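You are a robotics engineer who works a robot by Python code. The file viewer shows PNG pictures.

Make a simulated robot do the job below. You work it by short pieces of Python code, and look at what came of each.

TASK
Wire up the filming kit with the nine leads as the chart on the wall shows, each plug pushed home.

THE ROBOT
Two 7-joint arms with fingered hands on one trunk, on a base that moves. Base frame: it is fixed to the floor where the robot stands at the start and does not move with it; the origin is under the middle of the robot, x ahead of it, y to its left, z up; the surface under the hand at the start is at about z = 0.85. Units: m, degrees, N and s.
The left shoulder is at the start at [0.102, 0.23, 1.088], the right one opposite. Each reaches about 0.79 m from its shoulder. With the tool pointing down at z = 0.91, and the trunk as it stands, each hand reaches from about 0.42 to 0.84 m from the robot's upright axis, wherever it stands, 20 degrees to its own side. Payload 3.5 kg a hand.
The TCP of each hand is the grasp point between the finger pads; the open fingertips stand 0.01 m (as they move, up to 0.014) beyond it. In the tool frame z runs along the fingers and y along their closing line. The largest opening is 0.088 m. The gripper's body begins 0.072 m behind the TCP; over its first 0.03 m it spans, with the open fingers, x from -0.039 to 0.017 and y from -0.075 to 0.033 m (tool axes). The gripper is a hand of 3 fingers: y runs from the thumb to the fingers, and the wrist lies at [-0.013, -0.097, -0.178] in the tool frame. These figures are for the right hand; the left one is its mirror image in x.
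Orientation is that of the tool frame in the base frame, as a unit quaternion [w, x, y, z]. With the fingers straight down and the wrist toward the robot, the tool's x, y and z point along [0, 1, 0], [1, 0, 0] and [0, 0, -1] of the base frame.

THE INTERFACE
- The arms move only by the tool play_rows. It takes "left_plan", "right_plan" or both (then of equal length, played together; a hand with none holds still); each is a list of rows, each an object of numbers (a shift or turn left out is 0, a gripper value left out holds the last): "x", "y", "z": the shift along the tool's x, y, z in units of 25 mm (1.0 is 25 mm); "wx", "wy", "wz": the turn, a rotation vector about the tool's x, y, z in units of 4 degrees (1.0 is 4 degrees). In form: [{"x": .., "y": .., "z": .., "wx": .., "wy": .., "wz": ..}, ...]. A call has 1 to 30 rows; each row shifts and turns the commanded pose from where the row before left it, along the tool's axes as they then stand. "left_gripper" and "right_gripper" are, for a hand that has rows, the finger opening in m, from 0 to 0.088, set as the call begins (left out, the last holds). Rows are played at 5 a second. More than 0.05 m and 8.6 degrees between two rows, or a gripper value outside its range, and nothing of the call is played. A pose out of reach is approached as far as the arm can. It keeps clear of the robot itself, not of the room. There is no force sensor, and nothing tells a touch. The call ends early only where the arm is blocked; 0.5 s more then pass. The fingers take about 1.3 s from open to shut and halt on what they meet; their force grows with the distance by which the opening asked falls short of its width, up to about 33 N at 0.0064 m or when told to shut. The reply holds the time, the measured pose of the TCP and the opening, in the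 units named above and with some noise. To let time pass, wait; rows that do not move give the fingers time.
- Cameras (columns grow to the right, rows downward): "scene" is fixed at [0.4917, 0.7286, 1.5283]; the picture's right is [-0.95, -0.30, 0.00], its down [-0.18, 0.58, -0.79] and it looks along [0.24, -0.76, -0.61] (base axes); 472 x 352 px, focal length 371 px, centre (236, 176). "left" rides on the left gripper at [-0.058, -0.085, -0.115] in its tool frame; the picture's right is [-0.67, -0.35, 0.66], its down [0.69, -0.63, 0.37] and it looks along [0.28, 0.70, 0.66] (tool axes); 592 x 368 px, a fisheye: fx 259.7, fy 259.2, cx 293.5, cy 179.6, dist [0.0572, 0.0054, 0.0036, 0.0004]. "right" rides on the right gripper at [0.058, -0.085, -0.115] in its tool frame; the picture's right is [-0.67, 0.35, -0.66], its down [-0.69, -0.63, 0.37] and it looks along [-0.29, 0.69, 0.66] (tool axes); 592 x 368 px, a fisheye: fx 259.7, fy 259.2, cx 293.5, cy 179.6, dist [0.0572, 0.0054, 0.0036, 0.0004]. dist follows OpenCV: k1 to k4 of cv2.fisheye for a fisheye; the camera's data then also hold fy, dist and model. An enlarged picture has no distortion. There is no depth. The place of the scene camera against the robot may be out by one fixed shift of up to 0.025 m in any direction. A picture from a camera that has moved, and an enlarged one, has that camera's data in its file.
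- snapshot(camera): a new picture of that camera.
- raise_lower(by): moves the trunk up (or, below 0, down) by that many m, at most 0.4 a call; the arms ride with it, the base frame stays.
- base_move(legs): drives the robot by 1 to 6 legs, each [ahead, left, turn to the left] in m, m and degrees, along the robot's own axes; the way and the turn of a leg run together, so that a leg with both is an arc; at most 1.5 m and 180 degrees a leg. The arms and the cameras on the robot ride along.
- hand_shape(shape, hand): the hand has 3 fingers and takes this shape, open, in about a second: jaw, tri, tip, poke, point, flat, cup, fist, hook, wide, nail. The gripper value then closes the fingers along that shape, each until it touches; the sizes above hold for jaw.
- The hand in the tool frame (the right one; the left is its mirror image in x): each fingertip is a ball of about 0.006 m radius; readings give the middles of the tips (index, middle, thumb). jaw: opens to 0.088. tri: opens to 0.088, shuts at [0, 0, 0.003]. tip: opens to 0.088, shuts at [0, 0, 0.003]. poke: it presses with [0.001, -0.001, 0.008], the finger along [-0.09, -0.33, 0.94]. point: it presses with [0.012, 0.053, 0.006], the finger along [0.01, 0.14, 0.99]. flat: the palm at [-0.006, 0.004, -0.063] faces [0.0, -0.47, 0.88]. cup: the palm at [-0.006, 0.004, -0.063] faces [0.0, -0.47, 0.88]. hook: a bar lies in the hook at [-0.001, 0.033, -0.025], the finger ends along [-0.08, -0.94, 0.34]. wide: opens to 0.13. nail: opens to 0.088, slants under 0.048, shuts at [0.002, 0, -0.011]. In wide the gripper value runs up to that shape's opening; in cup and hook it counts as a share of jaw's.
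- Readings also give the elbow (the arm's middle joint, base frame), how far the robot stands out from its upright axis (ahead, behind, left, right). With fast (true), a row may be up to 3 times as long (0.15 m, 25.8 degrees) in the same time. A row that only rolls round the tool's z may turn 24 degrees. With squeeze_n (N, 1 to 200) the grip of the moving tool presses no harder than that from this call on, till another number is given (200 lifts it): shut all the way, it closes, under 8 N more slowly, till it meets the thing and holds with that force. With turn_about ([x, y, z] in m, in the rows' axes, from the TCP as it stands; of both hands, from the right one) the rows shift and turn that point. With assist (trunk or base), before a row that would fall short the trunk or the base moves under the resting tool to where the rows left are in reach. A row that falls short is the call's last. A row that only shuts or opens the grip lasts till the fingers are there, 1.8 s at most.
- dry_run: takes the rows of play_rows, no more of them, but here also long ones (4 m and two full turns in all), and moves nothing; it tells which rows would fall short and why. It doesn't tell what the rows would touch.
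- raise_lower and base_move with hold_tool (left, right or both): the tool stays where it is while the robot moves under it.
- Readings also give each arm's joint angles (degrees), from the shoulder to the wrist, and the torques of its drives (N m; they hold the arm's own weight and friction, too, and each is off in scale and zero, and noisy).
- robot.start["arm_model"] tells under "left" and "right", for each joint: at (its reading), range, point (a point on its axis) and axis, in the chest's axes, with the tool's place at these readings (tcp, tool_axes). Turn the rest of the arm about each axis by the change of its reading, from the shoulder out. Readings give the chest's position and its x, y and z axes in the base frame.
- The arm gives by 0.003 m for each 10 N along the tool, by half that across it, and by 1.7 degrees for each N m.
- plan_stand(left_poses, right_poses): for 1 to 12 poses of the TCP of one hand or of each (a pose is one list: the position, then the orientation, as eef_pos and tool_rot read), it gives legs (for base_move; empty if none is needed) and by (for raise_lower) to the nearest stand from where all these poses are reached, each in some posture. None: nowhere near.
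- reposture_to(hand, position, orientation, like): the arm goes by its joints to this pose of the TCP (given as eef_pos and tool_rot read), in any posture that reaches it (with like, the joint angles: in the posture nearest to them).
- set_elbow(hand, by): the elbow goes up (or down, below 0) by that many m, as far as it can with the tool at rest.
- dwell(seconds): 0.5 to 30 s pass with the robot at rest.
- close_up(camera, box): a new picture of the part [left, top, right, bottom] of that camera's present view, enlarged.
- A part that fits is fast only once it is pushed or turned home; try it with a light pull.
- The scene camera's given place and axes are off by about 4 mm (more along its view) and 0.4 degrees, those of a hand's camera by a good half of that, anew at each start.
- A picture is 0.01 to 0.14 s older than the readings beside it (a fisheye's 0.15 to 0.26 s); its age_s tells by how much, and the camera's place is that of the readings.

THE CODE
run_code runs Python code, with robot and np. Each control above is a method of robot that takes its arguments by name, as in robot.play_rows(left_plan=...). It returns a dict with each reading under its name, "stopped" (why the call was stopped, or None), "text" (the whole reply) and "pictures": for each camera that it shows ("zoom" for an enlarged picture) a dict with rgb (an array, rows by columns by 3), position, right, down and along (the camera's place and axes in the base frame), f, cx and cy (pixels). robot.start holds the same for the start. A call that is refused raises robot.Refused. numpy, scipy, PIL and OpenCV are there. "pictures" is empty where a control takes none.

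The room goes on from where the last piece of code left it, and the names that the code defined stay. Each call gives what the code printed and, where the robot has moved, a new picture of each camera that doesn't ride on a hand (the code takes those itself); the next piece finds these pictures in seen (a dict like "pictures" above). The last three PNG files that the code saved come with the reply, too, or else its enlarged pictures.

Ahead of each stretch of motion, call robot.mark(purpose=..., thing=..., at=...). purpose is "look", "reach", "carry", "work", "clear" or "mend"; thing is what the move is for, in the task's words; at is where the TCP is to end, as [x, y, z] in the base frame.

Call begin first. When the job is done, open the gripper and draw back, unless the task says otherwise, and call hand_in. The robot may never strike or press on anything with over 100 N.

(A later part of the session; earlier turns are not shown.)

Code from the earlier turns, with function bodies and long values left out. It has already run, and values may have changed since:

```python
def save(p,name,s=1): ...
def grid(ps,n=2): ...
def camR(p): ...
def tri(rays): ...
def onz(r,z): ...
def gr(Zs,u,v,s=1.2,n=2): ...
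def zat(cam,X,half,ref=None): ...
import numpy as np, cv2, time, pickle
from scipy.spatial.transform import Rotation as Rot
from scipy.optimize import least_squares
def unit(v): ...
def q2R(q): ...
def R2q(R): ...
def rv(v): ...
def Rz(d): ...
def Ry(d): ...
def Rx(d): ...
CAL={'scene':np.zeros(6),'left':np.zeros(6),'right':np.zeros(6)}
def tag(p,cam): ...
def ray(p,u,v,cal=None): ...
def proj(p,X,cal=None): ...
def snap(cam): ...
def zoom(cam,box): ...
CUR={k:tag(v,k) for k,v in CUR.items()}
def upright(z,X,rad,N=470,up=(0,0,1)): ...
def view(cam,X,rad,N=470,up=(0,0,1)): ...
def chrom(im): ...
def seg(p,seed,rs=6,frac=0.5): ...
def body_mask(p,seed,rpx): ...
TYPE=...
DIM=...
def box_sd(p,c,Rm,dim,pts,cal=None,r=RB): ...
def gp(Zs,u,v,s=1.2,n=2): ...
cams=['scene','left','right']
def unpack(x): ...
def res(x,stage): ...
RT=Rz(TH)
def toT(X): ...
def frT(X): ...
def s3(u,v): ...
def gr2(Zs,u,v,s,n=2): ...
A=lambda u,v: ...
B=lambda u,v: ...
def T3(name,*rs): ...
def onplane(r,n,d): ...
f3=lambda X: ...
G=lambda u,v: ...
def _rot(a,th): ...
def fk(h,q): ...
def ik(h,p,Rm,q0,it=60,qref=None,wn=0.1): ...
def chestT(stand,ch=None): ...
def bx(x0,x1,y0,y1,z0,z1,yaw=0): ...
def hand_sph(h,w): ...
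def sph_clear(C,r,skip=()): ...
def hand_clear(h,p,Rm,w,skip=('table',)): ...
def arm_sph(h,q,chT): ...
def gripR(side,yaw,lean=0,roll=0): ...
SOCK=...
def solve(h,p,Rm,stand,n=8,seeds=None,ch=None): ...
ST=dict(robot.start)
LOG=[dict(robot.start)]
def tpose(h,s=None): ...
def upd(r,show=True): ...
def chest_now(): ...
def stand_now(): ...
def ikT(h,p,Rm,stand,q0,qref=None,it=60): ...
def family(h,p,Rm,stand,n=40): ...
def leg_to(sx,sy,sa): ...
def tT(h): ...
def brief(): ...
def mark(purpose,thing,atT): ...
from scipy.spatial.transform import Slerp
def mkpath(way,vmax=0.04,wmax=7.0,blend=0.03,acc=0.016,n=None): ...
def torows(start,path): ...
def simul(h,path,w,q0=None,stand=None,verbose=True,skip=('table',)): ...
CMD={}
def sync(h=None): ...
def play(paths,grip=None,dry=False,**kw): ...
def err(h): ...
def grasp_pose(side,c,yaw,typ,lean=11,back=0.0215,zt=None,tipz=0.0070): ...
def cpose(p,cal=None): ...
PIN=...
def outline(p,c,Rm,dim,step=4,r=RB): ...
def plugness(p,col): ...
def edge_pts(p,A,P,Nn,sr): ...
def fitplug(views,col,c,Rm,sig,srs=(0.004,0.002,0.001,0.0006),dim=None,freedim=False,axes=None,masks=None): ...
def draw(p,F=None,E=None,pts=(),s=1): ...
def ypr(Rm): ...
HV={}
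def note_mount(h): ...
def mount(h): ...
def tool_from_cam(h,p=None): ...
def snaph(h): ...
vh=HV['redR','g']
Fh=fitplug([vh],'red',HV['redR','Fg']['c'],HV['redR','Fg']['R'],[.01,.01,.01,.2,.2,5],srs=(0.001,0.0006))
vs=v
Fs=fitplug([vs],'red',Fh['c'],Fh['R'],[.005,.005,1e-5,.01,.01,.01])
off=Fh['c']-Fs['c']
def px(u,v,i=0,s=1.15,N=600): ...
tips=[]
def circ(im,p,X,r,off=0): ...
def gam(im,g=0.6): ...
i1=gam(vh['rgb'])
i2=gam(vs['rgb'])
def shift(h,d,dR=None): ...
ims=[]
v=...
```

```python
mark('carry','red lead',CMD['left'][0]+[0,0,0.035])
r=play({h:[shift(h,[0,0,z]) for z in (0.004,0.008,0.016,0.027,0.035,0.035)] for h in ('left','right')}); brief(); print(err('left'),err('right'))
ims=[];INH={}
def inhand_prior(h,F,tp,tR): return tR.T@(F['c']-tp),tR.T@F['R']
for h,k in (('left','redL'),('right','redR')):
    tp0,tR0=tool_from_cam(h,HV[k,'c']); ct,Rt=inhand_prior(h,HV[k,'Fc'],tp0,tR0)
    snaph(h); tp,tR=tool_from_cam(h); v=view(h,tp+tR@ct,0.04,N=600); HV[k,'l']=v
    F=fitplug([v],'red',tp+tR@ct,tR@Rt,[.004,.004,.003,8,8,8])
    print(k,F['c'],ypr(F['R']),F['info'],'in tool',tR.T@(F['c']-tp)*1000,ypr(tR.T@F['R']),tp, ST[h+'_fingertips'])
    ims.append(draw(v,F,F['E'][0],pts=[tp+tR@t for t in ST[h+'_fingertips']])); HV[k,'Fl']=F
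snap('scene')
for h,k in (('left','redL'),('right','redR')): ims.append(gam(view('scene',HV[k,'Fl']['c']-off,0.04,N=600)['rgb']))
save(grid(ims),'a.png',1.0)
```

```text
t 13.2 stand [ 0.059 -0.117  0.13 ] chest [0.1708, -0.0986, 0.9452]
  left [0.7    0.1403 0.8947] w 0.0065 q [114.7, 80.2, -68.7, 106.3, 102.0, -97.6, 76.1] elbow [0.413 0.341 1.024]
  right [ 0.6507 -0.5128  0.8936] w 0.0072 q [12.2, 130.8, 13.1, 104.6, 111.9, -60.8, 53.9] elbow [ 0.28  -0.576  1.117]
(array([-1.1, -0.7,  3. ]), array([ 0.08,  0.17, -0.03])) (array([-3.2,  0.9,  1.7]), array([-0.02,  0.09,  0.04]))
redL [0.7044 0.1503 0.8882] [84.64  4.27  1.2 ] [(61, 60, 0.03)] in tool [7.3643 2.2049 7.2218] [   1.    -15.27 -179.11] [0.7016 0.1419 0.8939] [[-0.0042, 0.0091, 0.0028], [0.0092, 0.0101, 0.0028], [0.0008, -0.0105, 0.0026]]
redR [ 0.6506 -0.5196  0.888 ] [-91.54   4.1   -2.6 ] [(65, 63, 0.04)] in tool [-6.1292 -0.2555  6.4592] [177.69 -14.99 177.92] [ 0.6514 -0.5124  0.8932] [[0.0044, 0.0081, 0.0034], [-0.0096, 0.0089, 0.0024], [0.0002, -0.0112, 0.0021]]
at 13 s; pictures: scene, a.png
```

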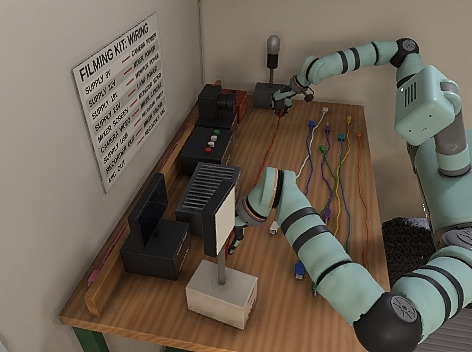

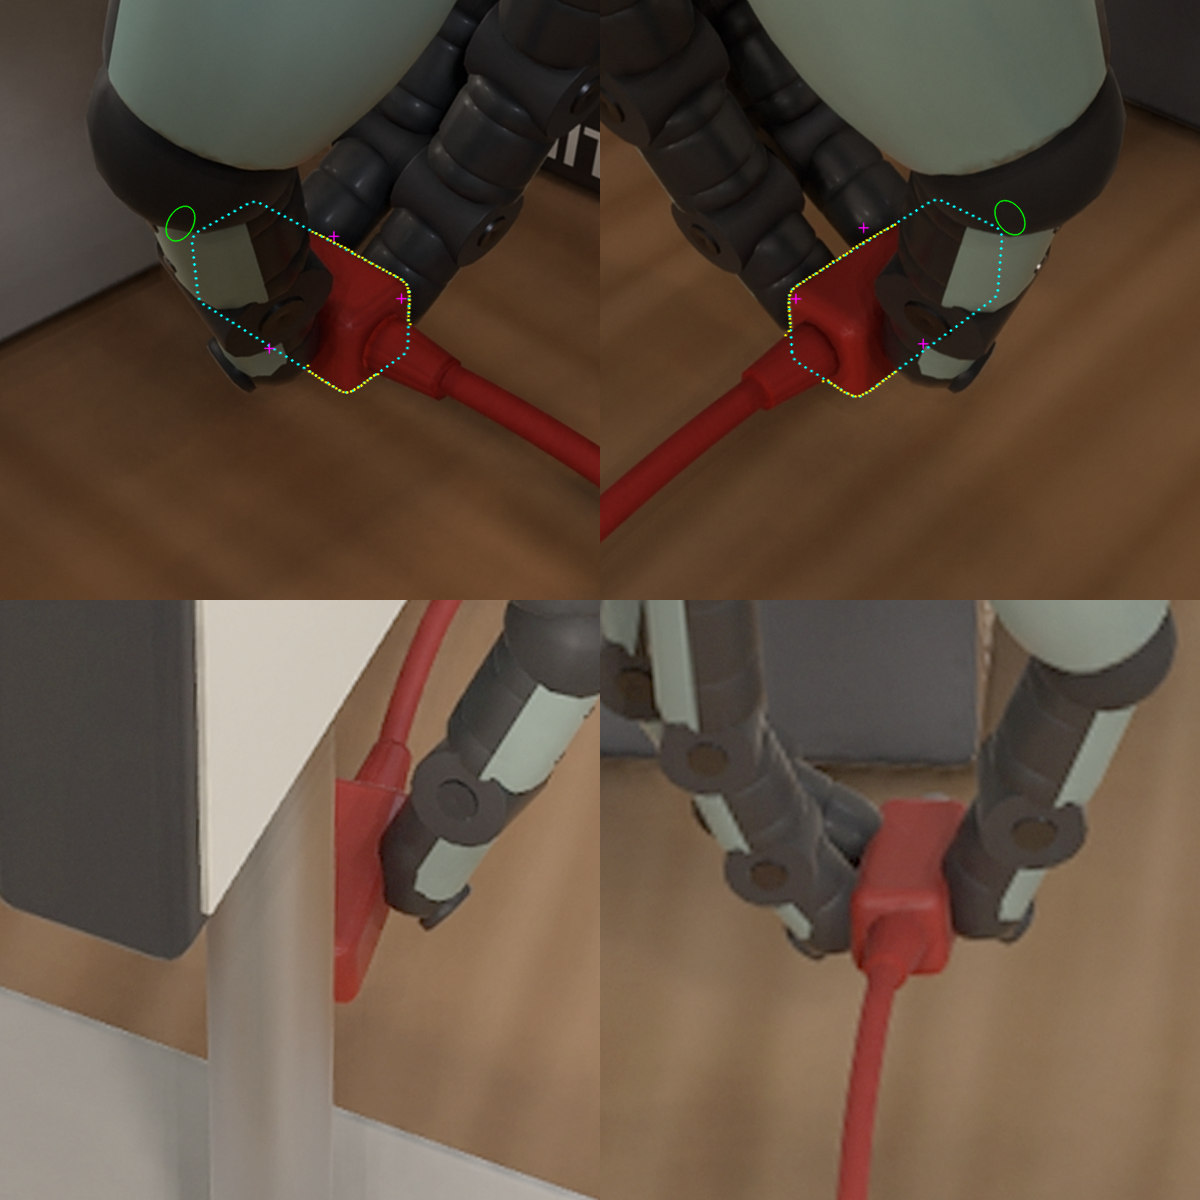

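```python
ZS=0.890
def tool_for(ct,Rt,sock,gap,typ,roll=0,dz=0):
    """tool pose that puts the pin's tip `gap` before the socket"""
    x,y,a=SOCK[sock]; Rp=Rz(a)@Rx(roll); c=np.array([x,y,ZS+dz])-Rp[:,0]*(gap+PIN[typ][2]+DIM[typ][0]/2)
    tR=Rp@Rt.T; return c-tR@ct,tR
def as_cmd(h,pose):
    """command that should bring the measured tool to pose"""
    tp,tR=tool_from_cam(h); mp,mR=tT(h); tp=(tp+mp)/2
    return pose[0]+CMD[h][0]-tp,pose[1]@tR.T@CMD[h][1]
paths={}
for h,k,s in (('left','redL','9V'),('right','redR','camPOWER')):
    tp,tR=tool_from_cam(h); INH[h]=inhand_prior(h,HV[k,'Fl'],tp,tR)
    tg=as_cmd(h,tool_for(*INH[h],s,0.022,'dc')); p0,R0=CMD[h]
    mid=Slerp([0,1],Rot.from_matrix([R0,tg[1]]))
    if h=='left': way=[CMD[h],(p0+[-0.02,-0.02,0.06],mid(0.1).as_matrix()),(tg[0]+[-0.03,0.03,0.06],mid(0.9).as_matrix()),tg]
    else: way=[CMD[h],(p0+[0.0,0.025,0.05],mid(0.25).as_matrix()),(tg[0]+[-0.04,-0.01,0.04],mid(0.9).as_matrix()),tg]
    paths[h]=mkpath(way,n=19); simul(h,paths[h],0.01); print(tg[0])
play(paths,dry=True)
```

```text
left 19 rows; hand (0.0358, 'supply', 3, 1) arm (0.0424, 'table', 2, 18) ikerr 0.0001 margin (36, 4, 5) q [104.  57. -51.  96. 122. -82.  -7.] elbow [0.486 0.262 0.965]
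[ 0.6666 -0.0653  0.8924]
right 19 rows; hand (0.0346, 'camB', 12, 18) arm (0.0777, 'table', 3, 18) ikerr 0.0036 margin (0, 2, 18) q [-63. 147. 100.  49. 164. -93. -58.] elbow [ 0.42  -0.526  1.015]
[ 0.745  -0.4093  0.8932]
DRY every row is in reach
left
at 13 s; pictures: scene
```

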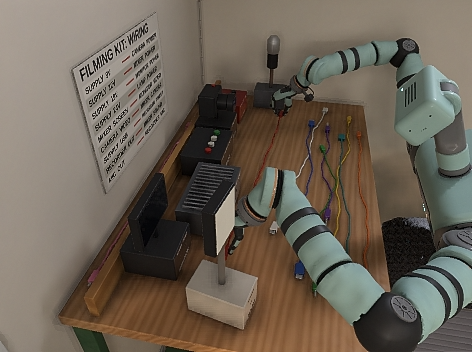

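```python
pr_=paths['right']; e=pr_[-1]
play({'right':pr_+[(e[0]+[d,0,0],e[1]) for d in (0.01,0.02,0.03,0.04,0.05)]},dry=True)
q=np.radians(ST['right_joint angles']); P,A=fk('right',q)[2:]
for q2 in (90,120,135,147):
    qq=q.copy(); qq[1]=np.radians(q2); A=fk('right',qq)[3]; print(q2,np.degrees(np.arccos(A[0]@A[2])))
family('right',e[0]+[0.033,0,0],e[1],stand_now(),n=80)
print('now'); family('right',*CMD['right'],stand_now(),n=80)
```

```text
DRY right hand would fall short: row 20, 21, 22, 23, 24 (row 20: joint 2, 5 at its end (1 is at the shoulder); short by 0.013 m and 0.0 degrees; another posture of the arm reaches the last pose; with assist the robot looks for a place from which the rows are in reach)
right 
90 17.18969922595154
120 12.810300827553046
135 27.81030080274309
147 39.810300793321225
    [  95.   48.   -3.   48.  124. -132.  -30.] elbow [ 0.49 -0.48  0.92] margin 32.0 (0.0111, 'table')
    [110.  67. -65.  49. 157. -99. -52.] elbow [ 0.46 -0.52  1.  ] margin 7.0 (0.0585, 'table')
    [ 136.   65. -127.   49. -164.  -85.  -75.] elbow [ 0.45 -0.5   1.07] margin 0.0 (0.0644, 'camL')
    [ 142.   33.  147.   49.  -66. -112.  -92.] elbow [ 0.49 -0.37  1.09] margin 0.0 (0.0644, 'camL')
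    [  96.   51.  -11.   48. -143.  127.   57.] elbow [ 0.49 -0.49  0.93] margin 21.0 (0.0176, 'table')
    [ 104.   63.  -48.   49. -100.  106.   67.] elbow [ 0.47 -0.52  0.97] margin 47.0 (0.0478, 'table')
    [115.  68. -76.  49. -75.  95.  67.] elbow [ 0.46 -0.52  1.01] margin 47.0 (0.0643, 'camL')
    [ 127.   68. -105.   49.  -51.   88.   62.] elbow [ 0.45 -0.51  1.05] margin 42.0 (0.0643, 'camL')
    [ 142.   60. -146.   49.  -17.   85.   48.] elbow [ 0.46 -0.48  1.09] margin 1.0 (0.0643, 'camL')
    [ 142.   60. -147.   49.  -16.   85.   48.] elbow [ 0.46 -0.48  1.09] margin 0.0 (0.0643, 'camL')
now
    [ 116.   -2.   79.  110.  -20. -119.  -33.] elbow [ 0.5  -0.24  0.94] margin 21.0 (0.0271, 'table')
    [ 73.  96. -27. 108. 103. -99.  65.] elbow [ 0.32 -0.63  0.99] margin 36.0 (0.0478, 'wallR')
    [-66. 119. 104. 101. 101. -85.  61.] elbow [ 0.3  -0.62  1.03] margin 0.0 (0.0617, 'wallR')
    [146.   0. 111. 110. -55. -80. -61.] elbow [ 0.46 -0.21  1.08] margin 23.0 (0.0915, 'table')
    [  9. 133.  13. 103. 112. -57.  53.] elbow [ 0.29 -0.57  1.12] margin 14.0 (0.1062, 'wallR')
    [ 12. 146.  -1. 104. 121. -41.  43.] elbow [ 0.29 -0.52  1.17] margin 1.0 (0.1059, 'table')
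    [ 12. 147.  -2. 104. 122. -40.  43.] elbow [ 0.29 -0.52  1.17] margin 0.0 (0.1059, 'table')
    [  63.   84.   -8.  107. -154.  116.  172.] elbow [ 0.35 -0.62  0.93] margin 0.0 (0.0188, 'table')
    [123.  -3.  86. 110.  80. 110.  68.] elbow [ 0.5  -0.22  0.97] margin 20.0 (0.0475, 'table')
    [ -66.  119.  104.  101. -128.   85. -168.] elbow [ 0.3  -0.62  1.03] margin 0.0 (0.0618, 'wallR')
    [ 169.   99. -139.  109. -121.   73. -160.] elbow [ 0.3  -0.61  1.08] margin 1.0 (0.0673, 'wallR')
    [   8.  131.   16.  103. -101.   60. -158.] elbow [ 0.29 -0.58  1.11] margin 14.0 (0.1005, 'wallR')
    [  12.  147.   -2.  104.  -79.   40. -158.] elbow [ 0.29 -0.52  1.17] margin 0.0 (0.1059, 'table')
    [170.  19. 140. 109.  71.  40.  84.] elbow [ 0.4  -0.28  1.2 ] margin 0.0 (0.1136, 'table')
at 13 s; pictures: scene
```

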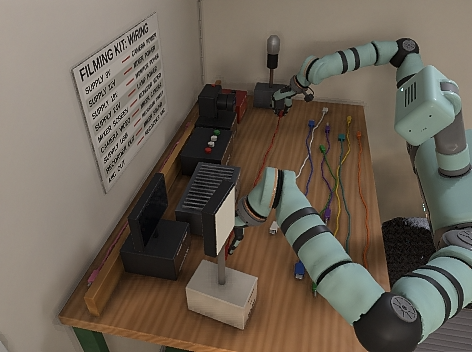

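```python
def jpath(h,q0,q1,w,stand=None,n=25,verbose=True):
    c=chestT(stand or stand_now()); wh=(9,);wa=(9,);Ps=[]
    for i,u in enumerate(np.linspace(0,1,n)):
        q=q0*(1-u)+q1*u; p,Rm,_,_=fk(h,q); p=c[1]@p+c[0]; Rm=c[1]@Rm; C,r,P=arm_sph(h,q,c); Ps.append(p)
        wa=min(wa,sph_clear(C,r)+(i,)); wh=min(wh,hand_clear(h,p,Rm,w,())+(i,))
    if verbose: print('hand',wh,'arm',wa); print(np.array(Ps)[::4].round(3).tolist())
    return wh,wa
tgR=paths['right'][-1]; p0,R0=CMD['right']
lift=mkpath([CMD['right'],(p0+[-0.02,0.03,0.09],R0)],n=8); qa=simul('right',lift,0.01)
mid=(tgR[0]+[-0.07,0.0,0.07],Rz(-15)@tgR[1])
for seed in ([105,75,-60,80,140,-100,-20],[90,75,-35,80,130,-110,-10]):
    qb,e_=ikT('right',*mid,stand_now(),np.radians(seed)); print(np.degrees(qb).round(0),e_); jpath('right',qa,qb,0.01)
    simul('right',mkpath([mid,tgR,(tgR[0]+[0.035,0,0],tgR[1])]),0.01,q0=qb)
```

```text
right 8 rows; hand (0.1044, 'rec', 3, 0) arm (0.1036, 'table', 0, 7) ikerr 0.0002 margin (11, 2, 6) q [ 20. 136.  16. 100. 127. -72.  52.] elbow [ 0.269 -0.556  1.146]
[104.  89. -50.  89. 146. -89. -21.] 3.1166252586743554e-06
hand (0.0924, 'micB', 12, 11) arm (0.0445, 'wallR', 5, 15)
[[0.634, -0.484, 0.982], [0.619, -0.529, 0.991], [0.614, -0.55, 0.982], [0.621, -0.546, 0.967], [0.639, -0.517, 0.954], [0.659, -0.469, 0.953], [0.675, -0.409, 0.963]]
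right 6 rows; hand (-0.0004, 'camB', 12, 5) arm (0.0507, 'table', 2, 4) ikerr 0.0002 margin (14, 5, 3) q [ 106.   64.  -53.   48.  150. -104.  -48.] elbow [ 0.467 -0.519  0.981]
[  89.   81.  -25.   88.  140. -103.  -11.] 8.68720266980011e-07
hand (0.095, 'micH', 41, 20) arm (0.0421, 'wallR', 5, 14)
[[0.634, -0.484, 0.982], [0.62, -0.524, 0.992], [0.615, -0.544, 0.985], [0.621, -0.542, 0.971], [0.637, -0.516, 0.959], [0.657, -0.471, 0.955], [0.675, -0.409, 0.963]]
right 6 rows; hand (-0.0004, 'camB', 12, 5) arm (0.0274, 'table', 5, 3) ikerr 0.0002 margin (24, 5, 0) q [  99.   58.  -30.   48.  137. -115.  -40.] elbow [ 0.477 -0.507  0.953]
at 13 s; pictures: none, as the robot has not moved
```

```python
mark('carry','red lead to SUPPLY 9V',paths['left'][-1][0])
r=play({'left':paths['left'],'right':mkpath([CMD['right'],(p0+[-0.02,0.03,0.09],R0)],n=19)}); brief()
def repost(h,pose,like):
    r=upd(robot.reposture_to(hand=h,position=[float(v) for v in frT(pose[0])],orientation=R2q(RT@pose[1]),like=[float(v) for v in like])); CMD[h]=pose
    if r.get('stopped'): sync(h)
    return r
mark('carry','red lead to CAMERA POWER',tgR[0])
r=repost('right',mid,[104,89,-50,89,146,-89,-21]); brief(); print(err('right'))
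```

```text
t 17.5 stand [ 0.059 -0.117  0.13 ] chest [0.1708, -0.0988, 0.9456]
  left [ 0.6647 -0.0644  0.8935] w 0.0056 q [104.3, 56.9, -49.1, 97.0, 122.6, -84.1, -5.0] elbow [0.483 0.262 0.964]
  right [ 0.6341 -0.4825  0.9827] w 0.0072 q [19.5, 133.5, 20.2, 100.7, 126.1, -77.4, 54.9] elbow [ 0.267 -0.567  1.136]
t 20.1 stand [ 0.059 -0.117  0.13 ] chest [0.1696, -0.098, 0.9512]
  left [ 0.6648 -0.0645  0.8934] w 0.0059 q [103.6, 56.8, -49.6, 97.0, 122.1, -83.3, -5.6] elbow [0.481 0.263 0.968]
  right [ 0.6749 -0.41    0.9624] w 0.0061 q [99.1, 88.3, -44.6, 89.6, 144.4, -90.6, -19.4] elbow [ 0.366 -0.601  1.014]
(array([-0.1, -0.7, -0.8]), array([ 0.17, -0.11,  0.11]))
at 20 s; pictures: scene
```

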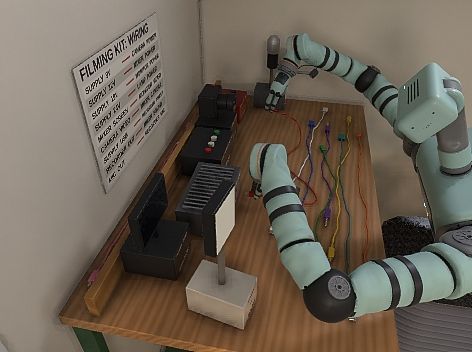

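```python
snaph('left');snaph('right');snap('scene')
tp,tR=tool_from_cam('left'); c=tp+tR@INH['left'][0]; Rp=tR@INH['left'][1]
Sx=np.array([*SOCK['9V'][:2],ZS]); ctr=(c+Sx)/2
vL=view('left',ctr,0.055,N=700); vR=view('right',ctr,0.05,N=700); vS=view('scene',ctr-off,0.05,N=700)
F=fitplug([vL],'red',c,Rp,[.004,.004,.003,8,8,8]); print(F['c'],ypr(F['R']),F['info'],'in tool',tR.T@(F['c']-tp)*1000,ypr(tR.T@F['R']))
save(grid([gam(draw(vL,F,pts=[Sx]),0.7),gam(draw(vR,F,pts=[Sx]),0.7),gam(draw(vS,F,pts=[Sx]),0.7),cv2.resize(np.vstack([CUR['left']['rgb'],CUR['right']['rgb']]),(563,700))]),'a.png')
```

```text
[ 0.6723 -0.067   0.8875] [-0.5   0.78  0.76] [(49, 48, 0.04)] in tool [6.1407 1.5932 7.0853] [   1.71  -15.79 -178.5 ]
at 20 s; pictures: a.png
```

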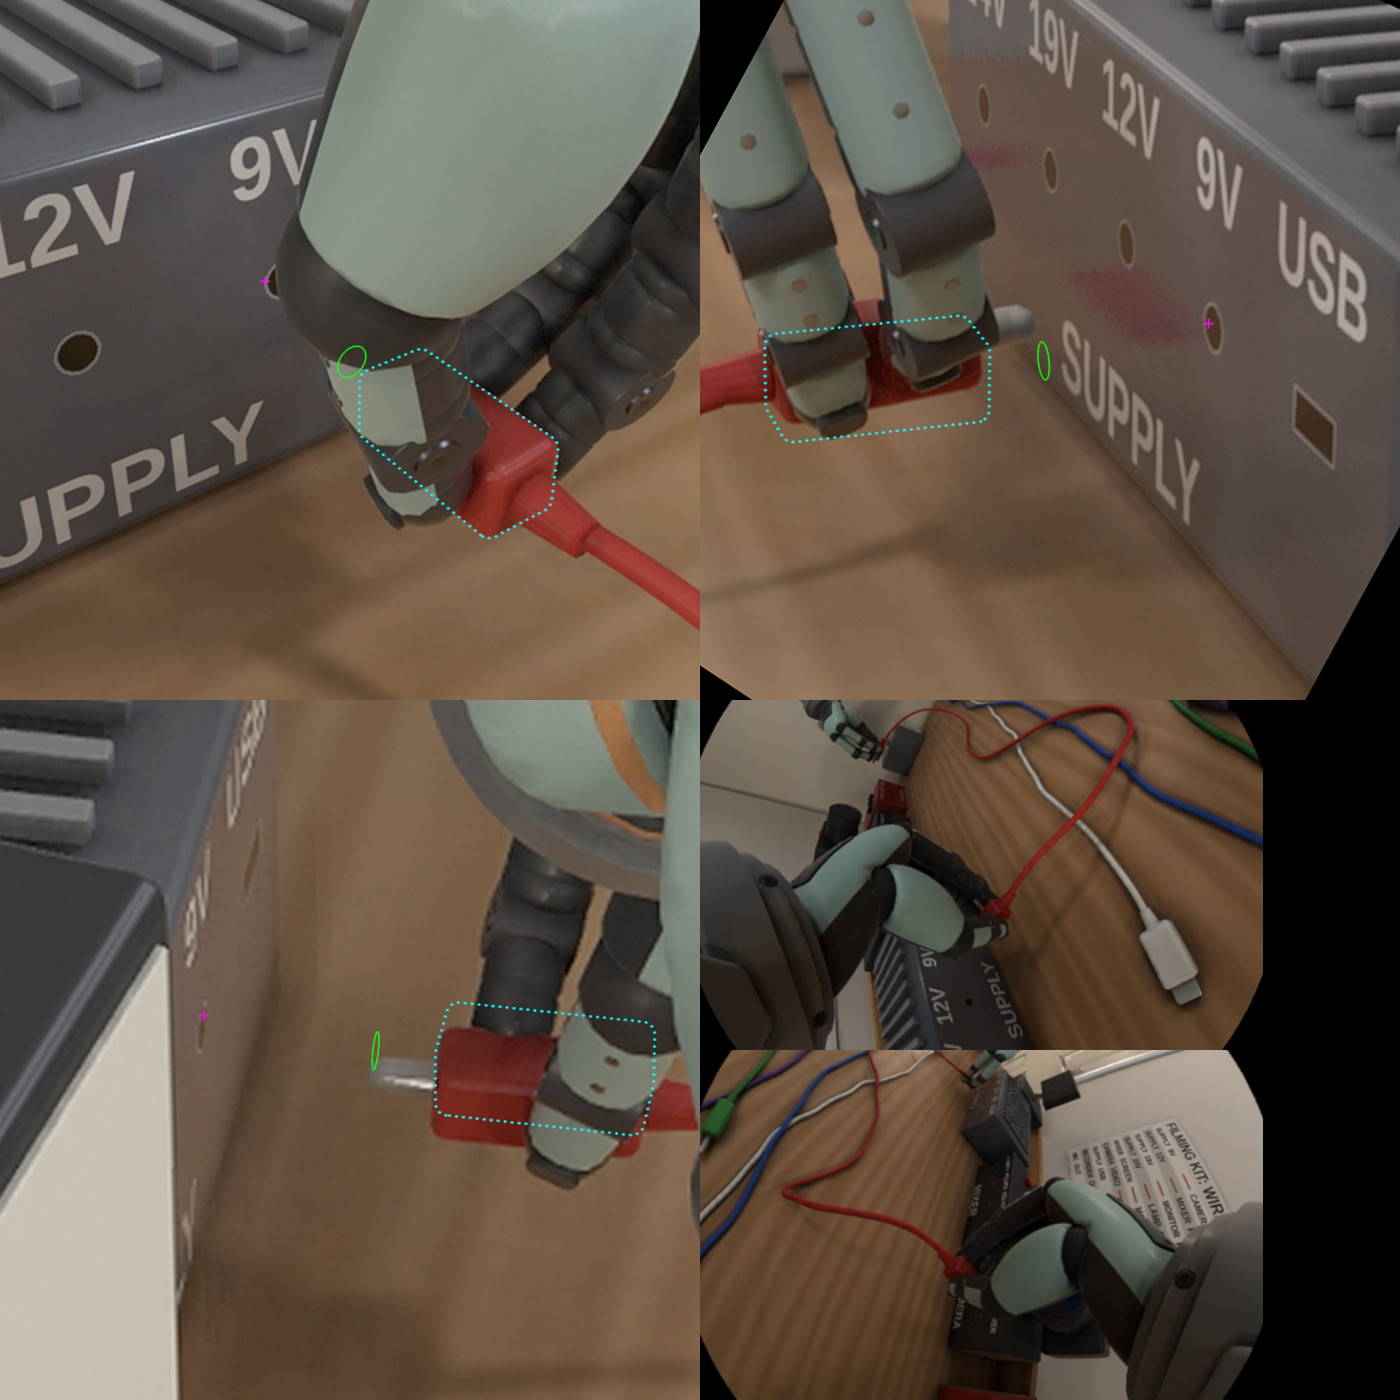

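```python
STYPE={'24V':'dc','19V':'dc','12V':'dc','9V':'dc','USB':'usb','mxSCREEN':'hd','mxPOWER':'dc','mxSOUND':'j3','mxCAMERA':'hd','camVIDEO':'hd','camPOWER':'dc','recPOWER':'usb','recOUT':'j3','recMIC':'j6','monPOWER':'dc','monVIDEO':'hd','lamp':'dc','mic':'j6'}
def SX(s): return np.array([SOCK[s][0],SOCK[s][1],ZS])
def rectify(p,s,hw=0.014,hh=0.010,res=0.00005,X=None):
    X=SX(s) if X is None else X; Rs=Rz(SOCK[s][2]); a=np.arange(-hw,hw+1e-9,res); b=np.arange(-hh,hh+1e-9,res); A,B=np.meshgrid(a,b)
    P=X-A.reshape(-1,1)*Rs[:,1]-B.reshape(-1,1)*Rs[:,2]; m=proj(p,P).reshape(*A.shape,2).astype(np.float32)
    return cv2.remap(p['rgb'],m[...,0],m[...,1],cv2.INTER_CUBIC)
ims=[gam(rectify(p,s)) for p,s in ((vL,'12V'),(vR,'12V'),(vR,'9V'),(vR,'USB'))]
z1=view('left',SX('12V'),0.012,N=600); z2=view('left',SX('19V'),0.012,N=600)
ims+=[gam(rectify(z1,'12V')),gam(rectify(z2,'19V'))]
save(grid(ims,2),'a.png',1.15)
```

```text
at 20 s; pictures: a.png
```

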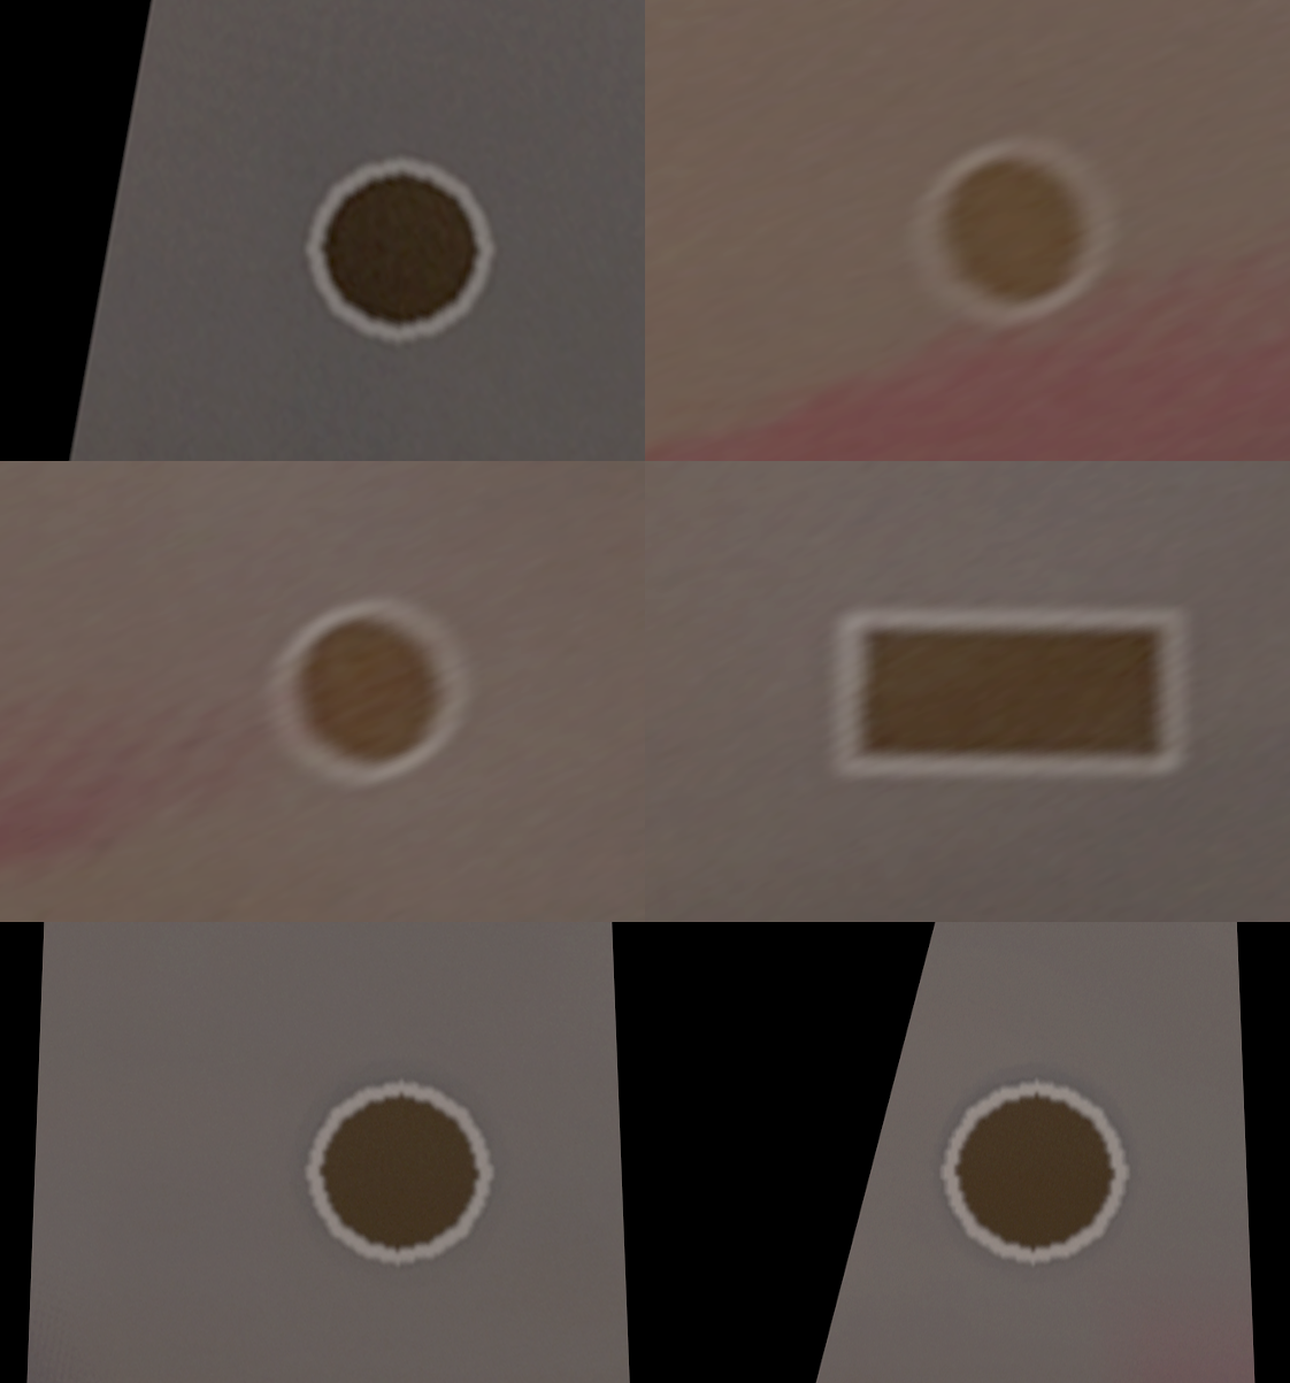

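```python
RING={'dc':(0.0074,0.0074),'j3':(0.0054,0.0054),'j6':(0.00825,0.00825),'usb':(0.014,0.0064),'hd':(0.0158,0.0064)}
FIX={}
def cpose(p,cal=None,fix=None):
    c=(CAL if cal is None else cal)[p['cam']]
    R0=RT.T@p['R0']; Rc=R0@rv(c[3:]); t=RT.T@p['t0']+R0@c[:3]
    f=FIX.get((p['cam'],p['ep']))
    if f is not None: t=t+f[:3]; Rc=rv(f[3:])@Rc
    return t,Rc@p['Rv']
def findsock(p,s,sr=0.006,res=0.0001):
    w,h=RING[STYPE[s]]; m=0.0012; hw,hh=w/2+m,h/2+m
    a=np.arange(-round(hw/res),round(hw/res)+1)*res; b=np.arange(-round(hh/res),round(hh/res)+1)*res; A,B=np.meshgrid(a,b)
    sd=np.hypot(A,B)-w/2 if w==h else np.maximum(np.abs(A)-w/2,np.abs(B)-h/2)
    im=rectify(p,s,a[-1]+sr,b[-1]+sr,res).astype(np.float32); g=im[...,2]*0.5+im[...,1]*0.5
    best=None
    for kin in (-1.0,-0.3):
        T_=cv2.GaussianBlur(np.where(np.abs(sd)<0.0003,1.0,np.where(sd<0,kin,0)).astype(np.float32),(0,0),2.0)
        M=cv2.matchTemplate(g,T_,cv2.TM_CCOEFF_NORMED); j,i=np.unravel_index(M.argmax(),M.shape)
        if best is None or M[j,i]>best[0]: best=(M[j,i],M,j,i)
    sc,M,j,i=best
    if not(0<i<M.shape[1]-1 and 0<j<M.shape[0]-1): return None,0
    di=0.5*(M[j,i-1]-M[j,i+1])/(M[j,i-1]-2*M[j,i]+M[j,i+1]); dj=0.5*(M[j-1,i]-M[j+1,i])/(M[j-1,i]-2*M[j,i]+M[j+1,i])
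    da=(i+di)*res-sr; db=(j+dj)*res-sr; Rs=Rz(SOCK[s][2])
    return proj(p,SX(s)-da*Rs[:,1]-db*Rs[:,2]),float(sc)
SOBS=[]
def tie(obs,target,sigt=0.002,sigr=0.15,verbose=True):
    """obs: list of (picture, socket, uv) of one camera and epoch; shifts that camera so the sockets fit"""
    key=(obs[0][0]['cam'],obs[0][0]['ep'])
    def res(f):
        FIX[key]=f; r=[]
        for p,s,uv in obs:
            d=np.linalg.norm(cpose(p)[0]-SX(s)); sg=np.hypot(0.00005+d*0.00012,0.004*np.linalg.norm(SX(s)-SX(target)))
            r+=list((proj(p,SX(s))-uv)*d/p['f']/sg)
        return np.r_[r,f[:3]/sigt,f[3:]/np.radians(sigr)]
    s=least_squares(res,np.zeros(6),x_scale=1e-3); FIX[key]=s.x
    if verbose: print('  tie',key[0],[o[1] for o in obs],(s.x[:3]*1000).round(1),np.degrees(s.x[3:]).round(2),'res',s.fun[:-6].round(1))
    return s.x
z3=view('right',SX('9V'),0.03,N=600)
ob={}
for nm,lst in (('left',[(z1,'12V'),(z2,'19V'),(vL,'9V')]),('right',[(vR,s) for s in ('24V','19V','12V','9V','USB')]),('scene',[(vS,'9V'),(vS,'USB')])):
    ob[nm]=[]
    for p,s in lst:
        uv,sc=findsock(p,s,sr=0.006 if nm!='scene' else 0.012); print(nm,s,uv,round(sc,2))
        if sc>0.7: ob[nm].append((p,s,uv))
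```

```text
left 12V [377.9686 302.8347] 0.94
left 19V [372.2778 313.7008] 0.94
left 9V [283.969  278.1933] 0.49
right 24V [283.5067 104.9753] 0.9
right 19V [350.1877 169.7767] 0.9
right 12V [425.9515 243.1934] 0.9
right 9V [512.9671 327.7658] 0.92
right USB [613.5721 425.9127] 0.97
scene 9V [202.0832 327.1149] 0.78
scene USB [251.0159 163.6073] 0.79
at 20 s; pictures: 181_zoom.png
```

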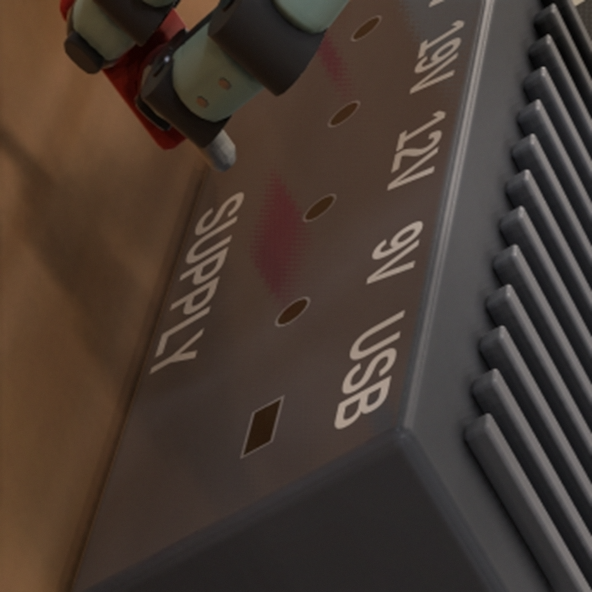

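```python
z4=view('left',SX('24V'),0.012,N=600); uv,sc=findsock(z4,'24V'); print(sc)
if sc>0.8: ob['left'].append((z4,'24V',uv))
for nm in ob: tie(ob[nm],'9V',sigt=0.002 if nm!='scene' else 0.004); SOBS+=ob[nm]
F=fitplug([vL],'red',c,Rp,[.004,.004,.003,8,8,8]); print('own',F['c'],ypr(F['R']),F['info'])
F=fitplug([vL,vR,vS],'red',F['c'],F['R'],[.004,.004,.004,8,8,8],srs=(0.004,0.003,0.002,0.001,0.0006),freedim=True); print('all',F['c'],ypr(F['R']),F['info'],F['D'])
def tipof(F): return F['c']+F['R'][:,0]*(F['D'][0]/2+PIN[TYPE[F['col']]][2])
print('tip - socket',(tipof(F)-SX('9V'))*1000)
def crop(p,X,rad,N=470): return upright(p,X,rad,N)
ims=[]
for p,e in zip((vL,vR,vS),F['E']): ims.append(gam(draw(p,F,e,pts=[SX('9V')]),0.7))
save(grid(ims),'a.png')
```

```text
Traceback (most recent call last):
  File "code36", line 14, in findsock
    im=rectify(p,s,a[-1]+sr,b[-1]+sr,res).astype(np.float32); g=im[...,2]*0.5+im[...,1]*0.5
       ~~~~~~~^^^^^^^^^^^^^^^^^^^^^^^^^^^
  File "code35", line 6, in rectify
    P=X-A.reshape(-1,1)*Rs[:,1]-B.reshape(-1,1)*Rs[:,2]; m=proj(p,P).reshape(*A.shape,2).astype(np.float32)
                                                           ~~~~^^^^^
  File "code9", line 36, in proj
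    t,Rc=cpose(p,cal); X=np.array(X,float); one=X.ndim==1
         ~~~~~^^^^^^^
  File "code36", line 5, in cpose
    c=(CAL if cal is None else cal)[p['cam']]
                                    ~^^^^^^^
TypeError: 'NoneType' object is not subscriptable
at 20 s; pictures: none, as the robot has not moved
```

```python
for nm in ob: tie(ob[nm],'9V',sigt=0.002 if nm!='scene' else 0.004); SOBS+=ob[nm]
F=fitplug([vL],'red',c,Rp,[.004,.004,.003,8,8,8]); print('own',F['c'],ypr(F['R']),F['info'])
F=fitplug([vL,vR,vS],'red',F['c'],F['R'],[.004,.004,.004,8,8,8],srs=(0.004,0.003,0.002,0.001,0.0006),freedim=True); print('all',F['c'],ypr(F['R']),F['info'],F['D'])
def tipof(F): return F['c']+F['R'][:,0]*(F['D'][0]/2+PIN[TYPE[F['col']]][2])
print('tip - socket',(tipof(F)-SX('9V'))*1000)
ims=[]
for p,e in zip((vL,vR,vS),F['E']): ims.append(gam(draw(p,F,e,pts=[SX('9V')]),0.7))
save(grid(ims),'a.png')
```

```text
tie left ['12V', '19V'] [ 1.3  2.7 -0.1] [ 0.03 -0.01  0.04] res [-0.2 -0.   0.1  0. ]
  tie right ['24V', '19V', '12V', '9V', 'USB'] [-0.4  1.   0.4] [-0. -0. -0.] res [ 0.1  0.   0.1  0.   0.1  0.2 -0.1  0.  -0.1 -0.2]
  tie scene ['9V', 'USB'] [ 0.1 -1.5  0.6] [-0.01 -0.    0.  ] res [ 0.1 -0.3 -0.2  0.4]
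own [ 0.6736 -0.0645  0.8872] [-1.81  2.09  0.58] [(49, 47, 0.04)]
all [ 0.6721 -0.0616  0.8899] [ 5.02 -2.81  1.25] [(48, 45, 0.08), (47, 45, 0.02), (90, 81, 0.1)] [0.0298 0.0128 0.0121]
tip - socket [-25.5485   7.904    1.0815]
at 20 s; pictures: a.png
```

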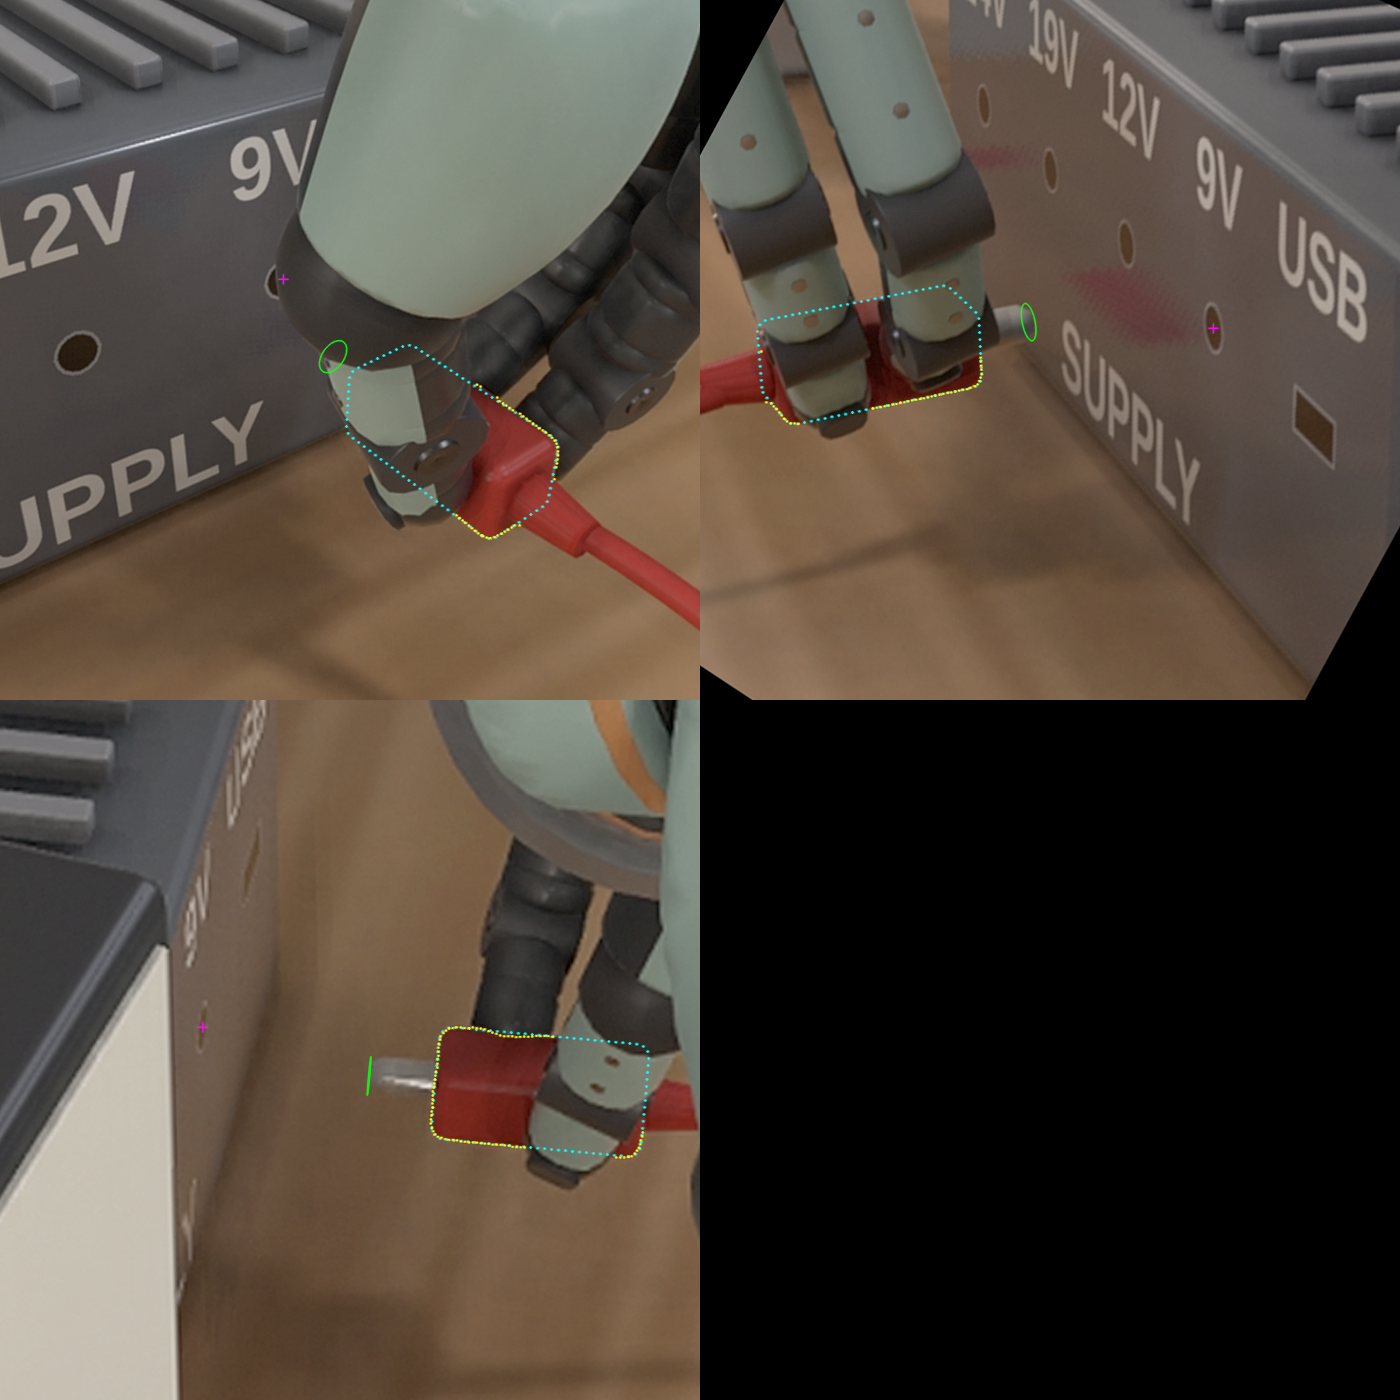

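```python
DIM['dc']=np.array([0.0299,0.0127,0.0122])
def tool_tied(h):
    tp,tR=tool_from_cam(h); f=FIX.get((h,CUR[h]['ep']))
    if f is not None:
        t0=RT.T@CUR[h]['t0']; Q=rv(f[3:]); tp=t0+f[:3]+Q@(tp-t0); tR=Q@tR
    return tp,tR
def set_inh(h,F):
    tp,tR=tool_tied(h); INH[h]=(tR.T@(F['c']-tp),tR.T@F['R'])
def corr(h,F,sock,gap,roll=0,rot=True,dz=0):
    """commanded pose that takes the fitted plug to `gap` before the socket"""
    tp,tR=tool_tied(h); Rp=Rz(SOCK[sock][2])@Rx(roll); dR=Rp@F['R'].T
    if not rot: dR=np.eye(3)
    tip=tipof(F); tg=SX(sock)-Rp[:,0]*gap+[0,0,dz]; d=tg+dR@(tp-tip)-tp
    return CMD[h][0]+d,dR@CMD[h][1]
def measure(h,sock,col,cams_,socks,rad=0.04,sig=(.003,.003,.003,4,4,4),srs=(0.003,0.002,0.001,0.0006),N=600,fresh=True,extra=(),freedim=False,name='a.png',minsc=0.72):
    if fresh:
        for c_ in cams_:
            snaph(c_) if c_!='scene' else snap(c_)
    V={}
    for c_ in cams_:
        key=(c_,CUR[c_]['ep'])
        if key not in FIX and c_ in LASTFIX: FIX[key]=LASTFIX[c_]*np.array([1,1,1,0,0,0])
    tp,tR=tool_tied(h); c=tp+tR@INH[h][0]; Rp=tR@INH[h][1]; tip=c+Rp[:,0]*(DIM[TYPE[col]][0]/2+PIN[TYPE[col]][2])
    ctr=(c-Rp[:,0]*0.015+SX(sock))/2; rad=max(rad,np.linalg.norm(c-SX(sock))/2+0.018)
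    for c_ in cams_:
        v=view(c_,ctr,rad,N=N)
        if v is None: print('  no view',c_); continue
        ob=[]
        for s in socks:
            q=proj(v,SX(s)); m=0.007*v['f']/np.linalg.norm(cpose(v)[0]-ctr)
            p=v if (m<q[0]<N-m and m<q[1]<N-m) else view(c_,SX(s),0.016,N=400)
            if p is None: continue
            uv,sc=findsock(p,s,sr=0.006 if c_!='scene' else 0.010)
            if sc>minsc: ob.append((p,s,uv))
            else: print('  miss',c_,s,round(sc,2))
        if ob:
            f=tie(ob,sock,sigt=0.002 if c_!='scene' else 0.004); LASTFIX[c_]=f; SOBS.extend(ob); V[c_]=v
        else: print('  NOT TIED',c_); V[c_+'?']=v
    tp,tR=tool_tied(h); c=tp+tR@INH[h][0]; Rp=tR@INH[h][1]
    vs=[v for k,v in V.items() if k[-1]!='?']
    F=fitplug(vs,col,c,Rp,list(sig),srs=srs,freedim=freedim); F['V']=V; report(F,sock,h,name); return F
def report(F,sock,h,name='a.png'):
    Rs=Rz(SOCK[sock][2]); tp,tR=tool_tied(h)
    print('tip-socket mm',(Rs.T@(tipof(F)-SX(sock))*1000).round(2),'ypr',ypr(Rs.T@F['R']),F['info'],'D',(F['D']*1000).round(2),'in tool',(tR.T@(F['c']-tp)*1000).round(1),ypr(tR.T@F['R']))
    ims=[]
    for k,v in F.get('V',dict(enumerate(F['views']))).items():
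        i=[j for j,w in enumerate(F['views']) if w is v]; ims.append(gam(draw(v,F,F['E'][i[0]] if i else None,pts=[SX(sock)]),0.65))
    n=len(ims); save(grid(ims,min(n,3)),name,min(1.15,1410/(min(n,3)*ims[0].shape[1])))
LASTFIX={c_:FIX[(c_,CUR[c_]['ep'])] for c_ in cams}
set_inh('left',F); print(INH['left'][0],ypr(INH['left'][1]))
tg=corr('left',F,'9V',0.004)
mark('carry','red lead to SUPPLY 9V',tg[0])
r=play({'left':mkpath([CMD['left'],tg],vmax=0.012,acc=0.005)})
F=measure('left','9V','red',cams,['12V','9V','USB','19V'],rad=0.035)
```

```text
[ 0.0053 -0.001   0.0043] [  -3.83  -12.08 -176.61]
  miss scene 12V 0.32
  miss scene 9V 0.64
  miss scene 19V 0.22
  tie scene ['USB'] [ 0.1 -0.7  0.9] [-0.03 -0.   -0.  ] res [ 0. -0.]
  miss left 9V 0.59
  miss left USB 0
  miss left 19V 0.67
  tie left ['12V'] [1.1 1.7 0.2] [ 0.02 -0.01  0.03] res [-0.1 -0. ]
  miss right 12V 0
  miss right 19V 0.24
  tie right ['9V', 'USB'] [0.3 0.4 0.2] [-0.   -0.01 -0.02] res [ 0.2  0.1 -0.3 -0.2]
tip-socket mm [-3.82  1.49  0.55] ypr [ 6.18  0.09 -3.45] [(79, 53, 0.2), (59, 30, 0.28), (66, 64, 0.05)] D [29.9 12.7 12.2] in tool [ 6.4 -0.3  6. ] [ -10.2   -11.93 -178.38]
at 22 s; pictures: scene, a.png
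```

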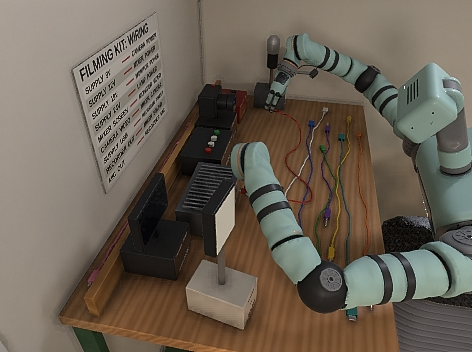

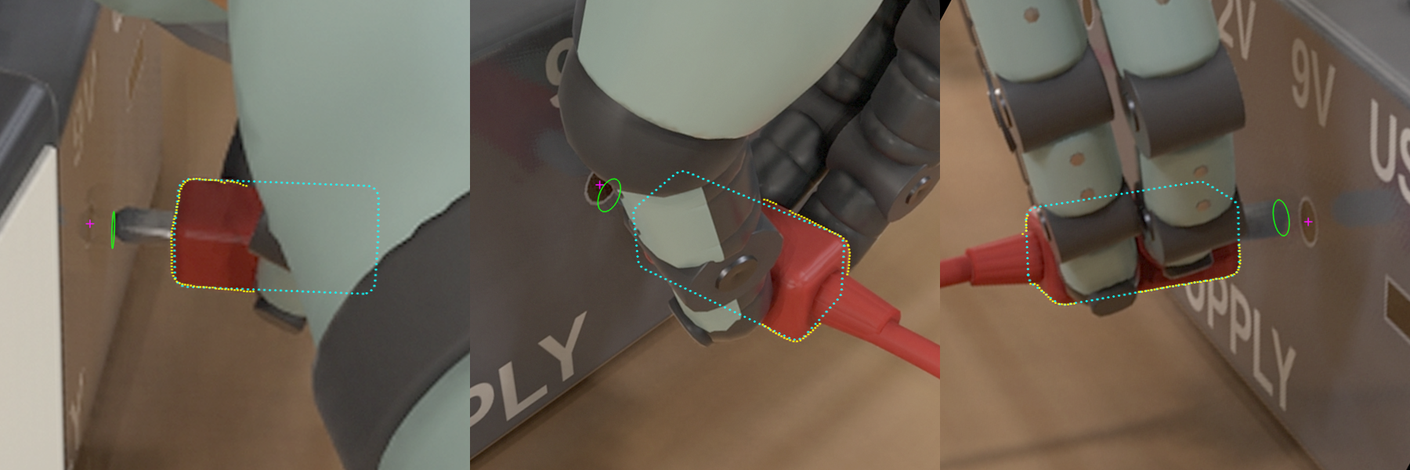

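```python
def camwarp(src,dst):
    """picture src as seen in the frame of dst, both riding on the same camera"""
    N=dst['rgb'].shape[0]; uu,vv=np.meshgrid(np.arange(N),np.arange(N))
    D=np.stack([(uu-dst['cx'])/dst['f'],(vv-dst['cy'])/dst['f'],np.ones_like(uu,float)],-1)@dst['Rv'].T@src['Rv']
    return cv2.remap(src['rgb'],(src['cx']+src['f']*D[...,0]/D[...,2]).astype(np.float32),(src['cy']+src['f']*D[...,1]/D[...,2]).astype(np.float32),cv2.INTER_CUBIC)
V=F['V']; w=camwarp(vL,V['left'])
mix=np.dstack([w[...,0],V['left']['rgb'][...,0],V['left']['rgb'][...,0]])
tp,tR=tool_tied('left'); Fi=dict(c=tp+tR@INH['left'][0],R=tR@INH['left'][1],D=DIM['dc'],col='red')
print((tipof(Fi)-SX('9V'))*1000,ypr(Fi['R']),err('left'))
save(grid([gam(mix)]+[gam(draw(V[c_],Fi,pts=[SX('9V')])) for c_ in cams]),'a.png',1.15)
```

```text
[-5.0444 -0.2737  2.083 ] [-0.04 -0.24 -0.35] (array([-1.8,  1.5,  2.5]), array([-0.27, -0.07, -0.01]))
at 22 s; pictures: a.png
```

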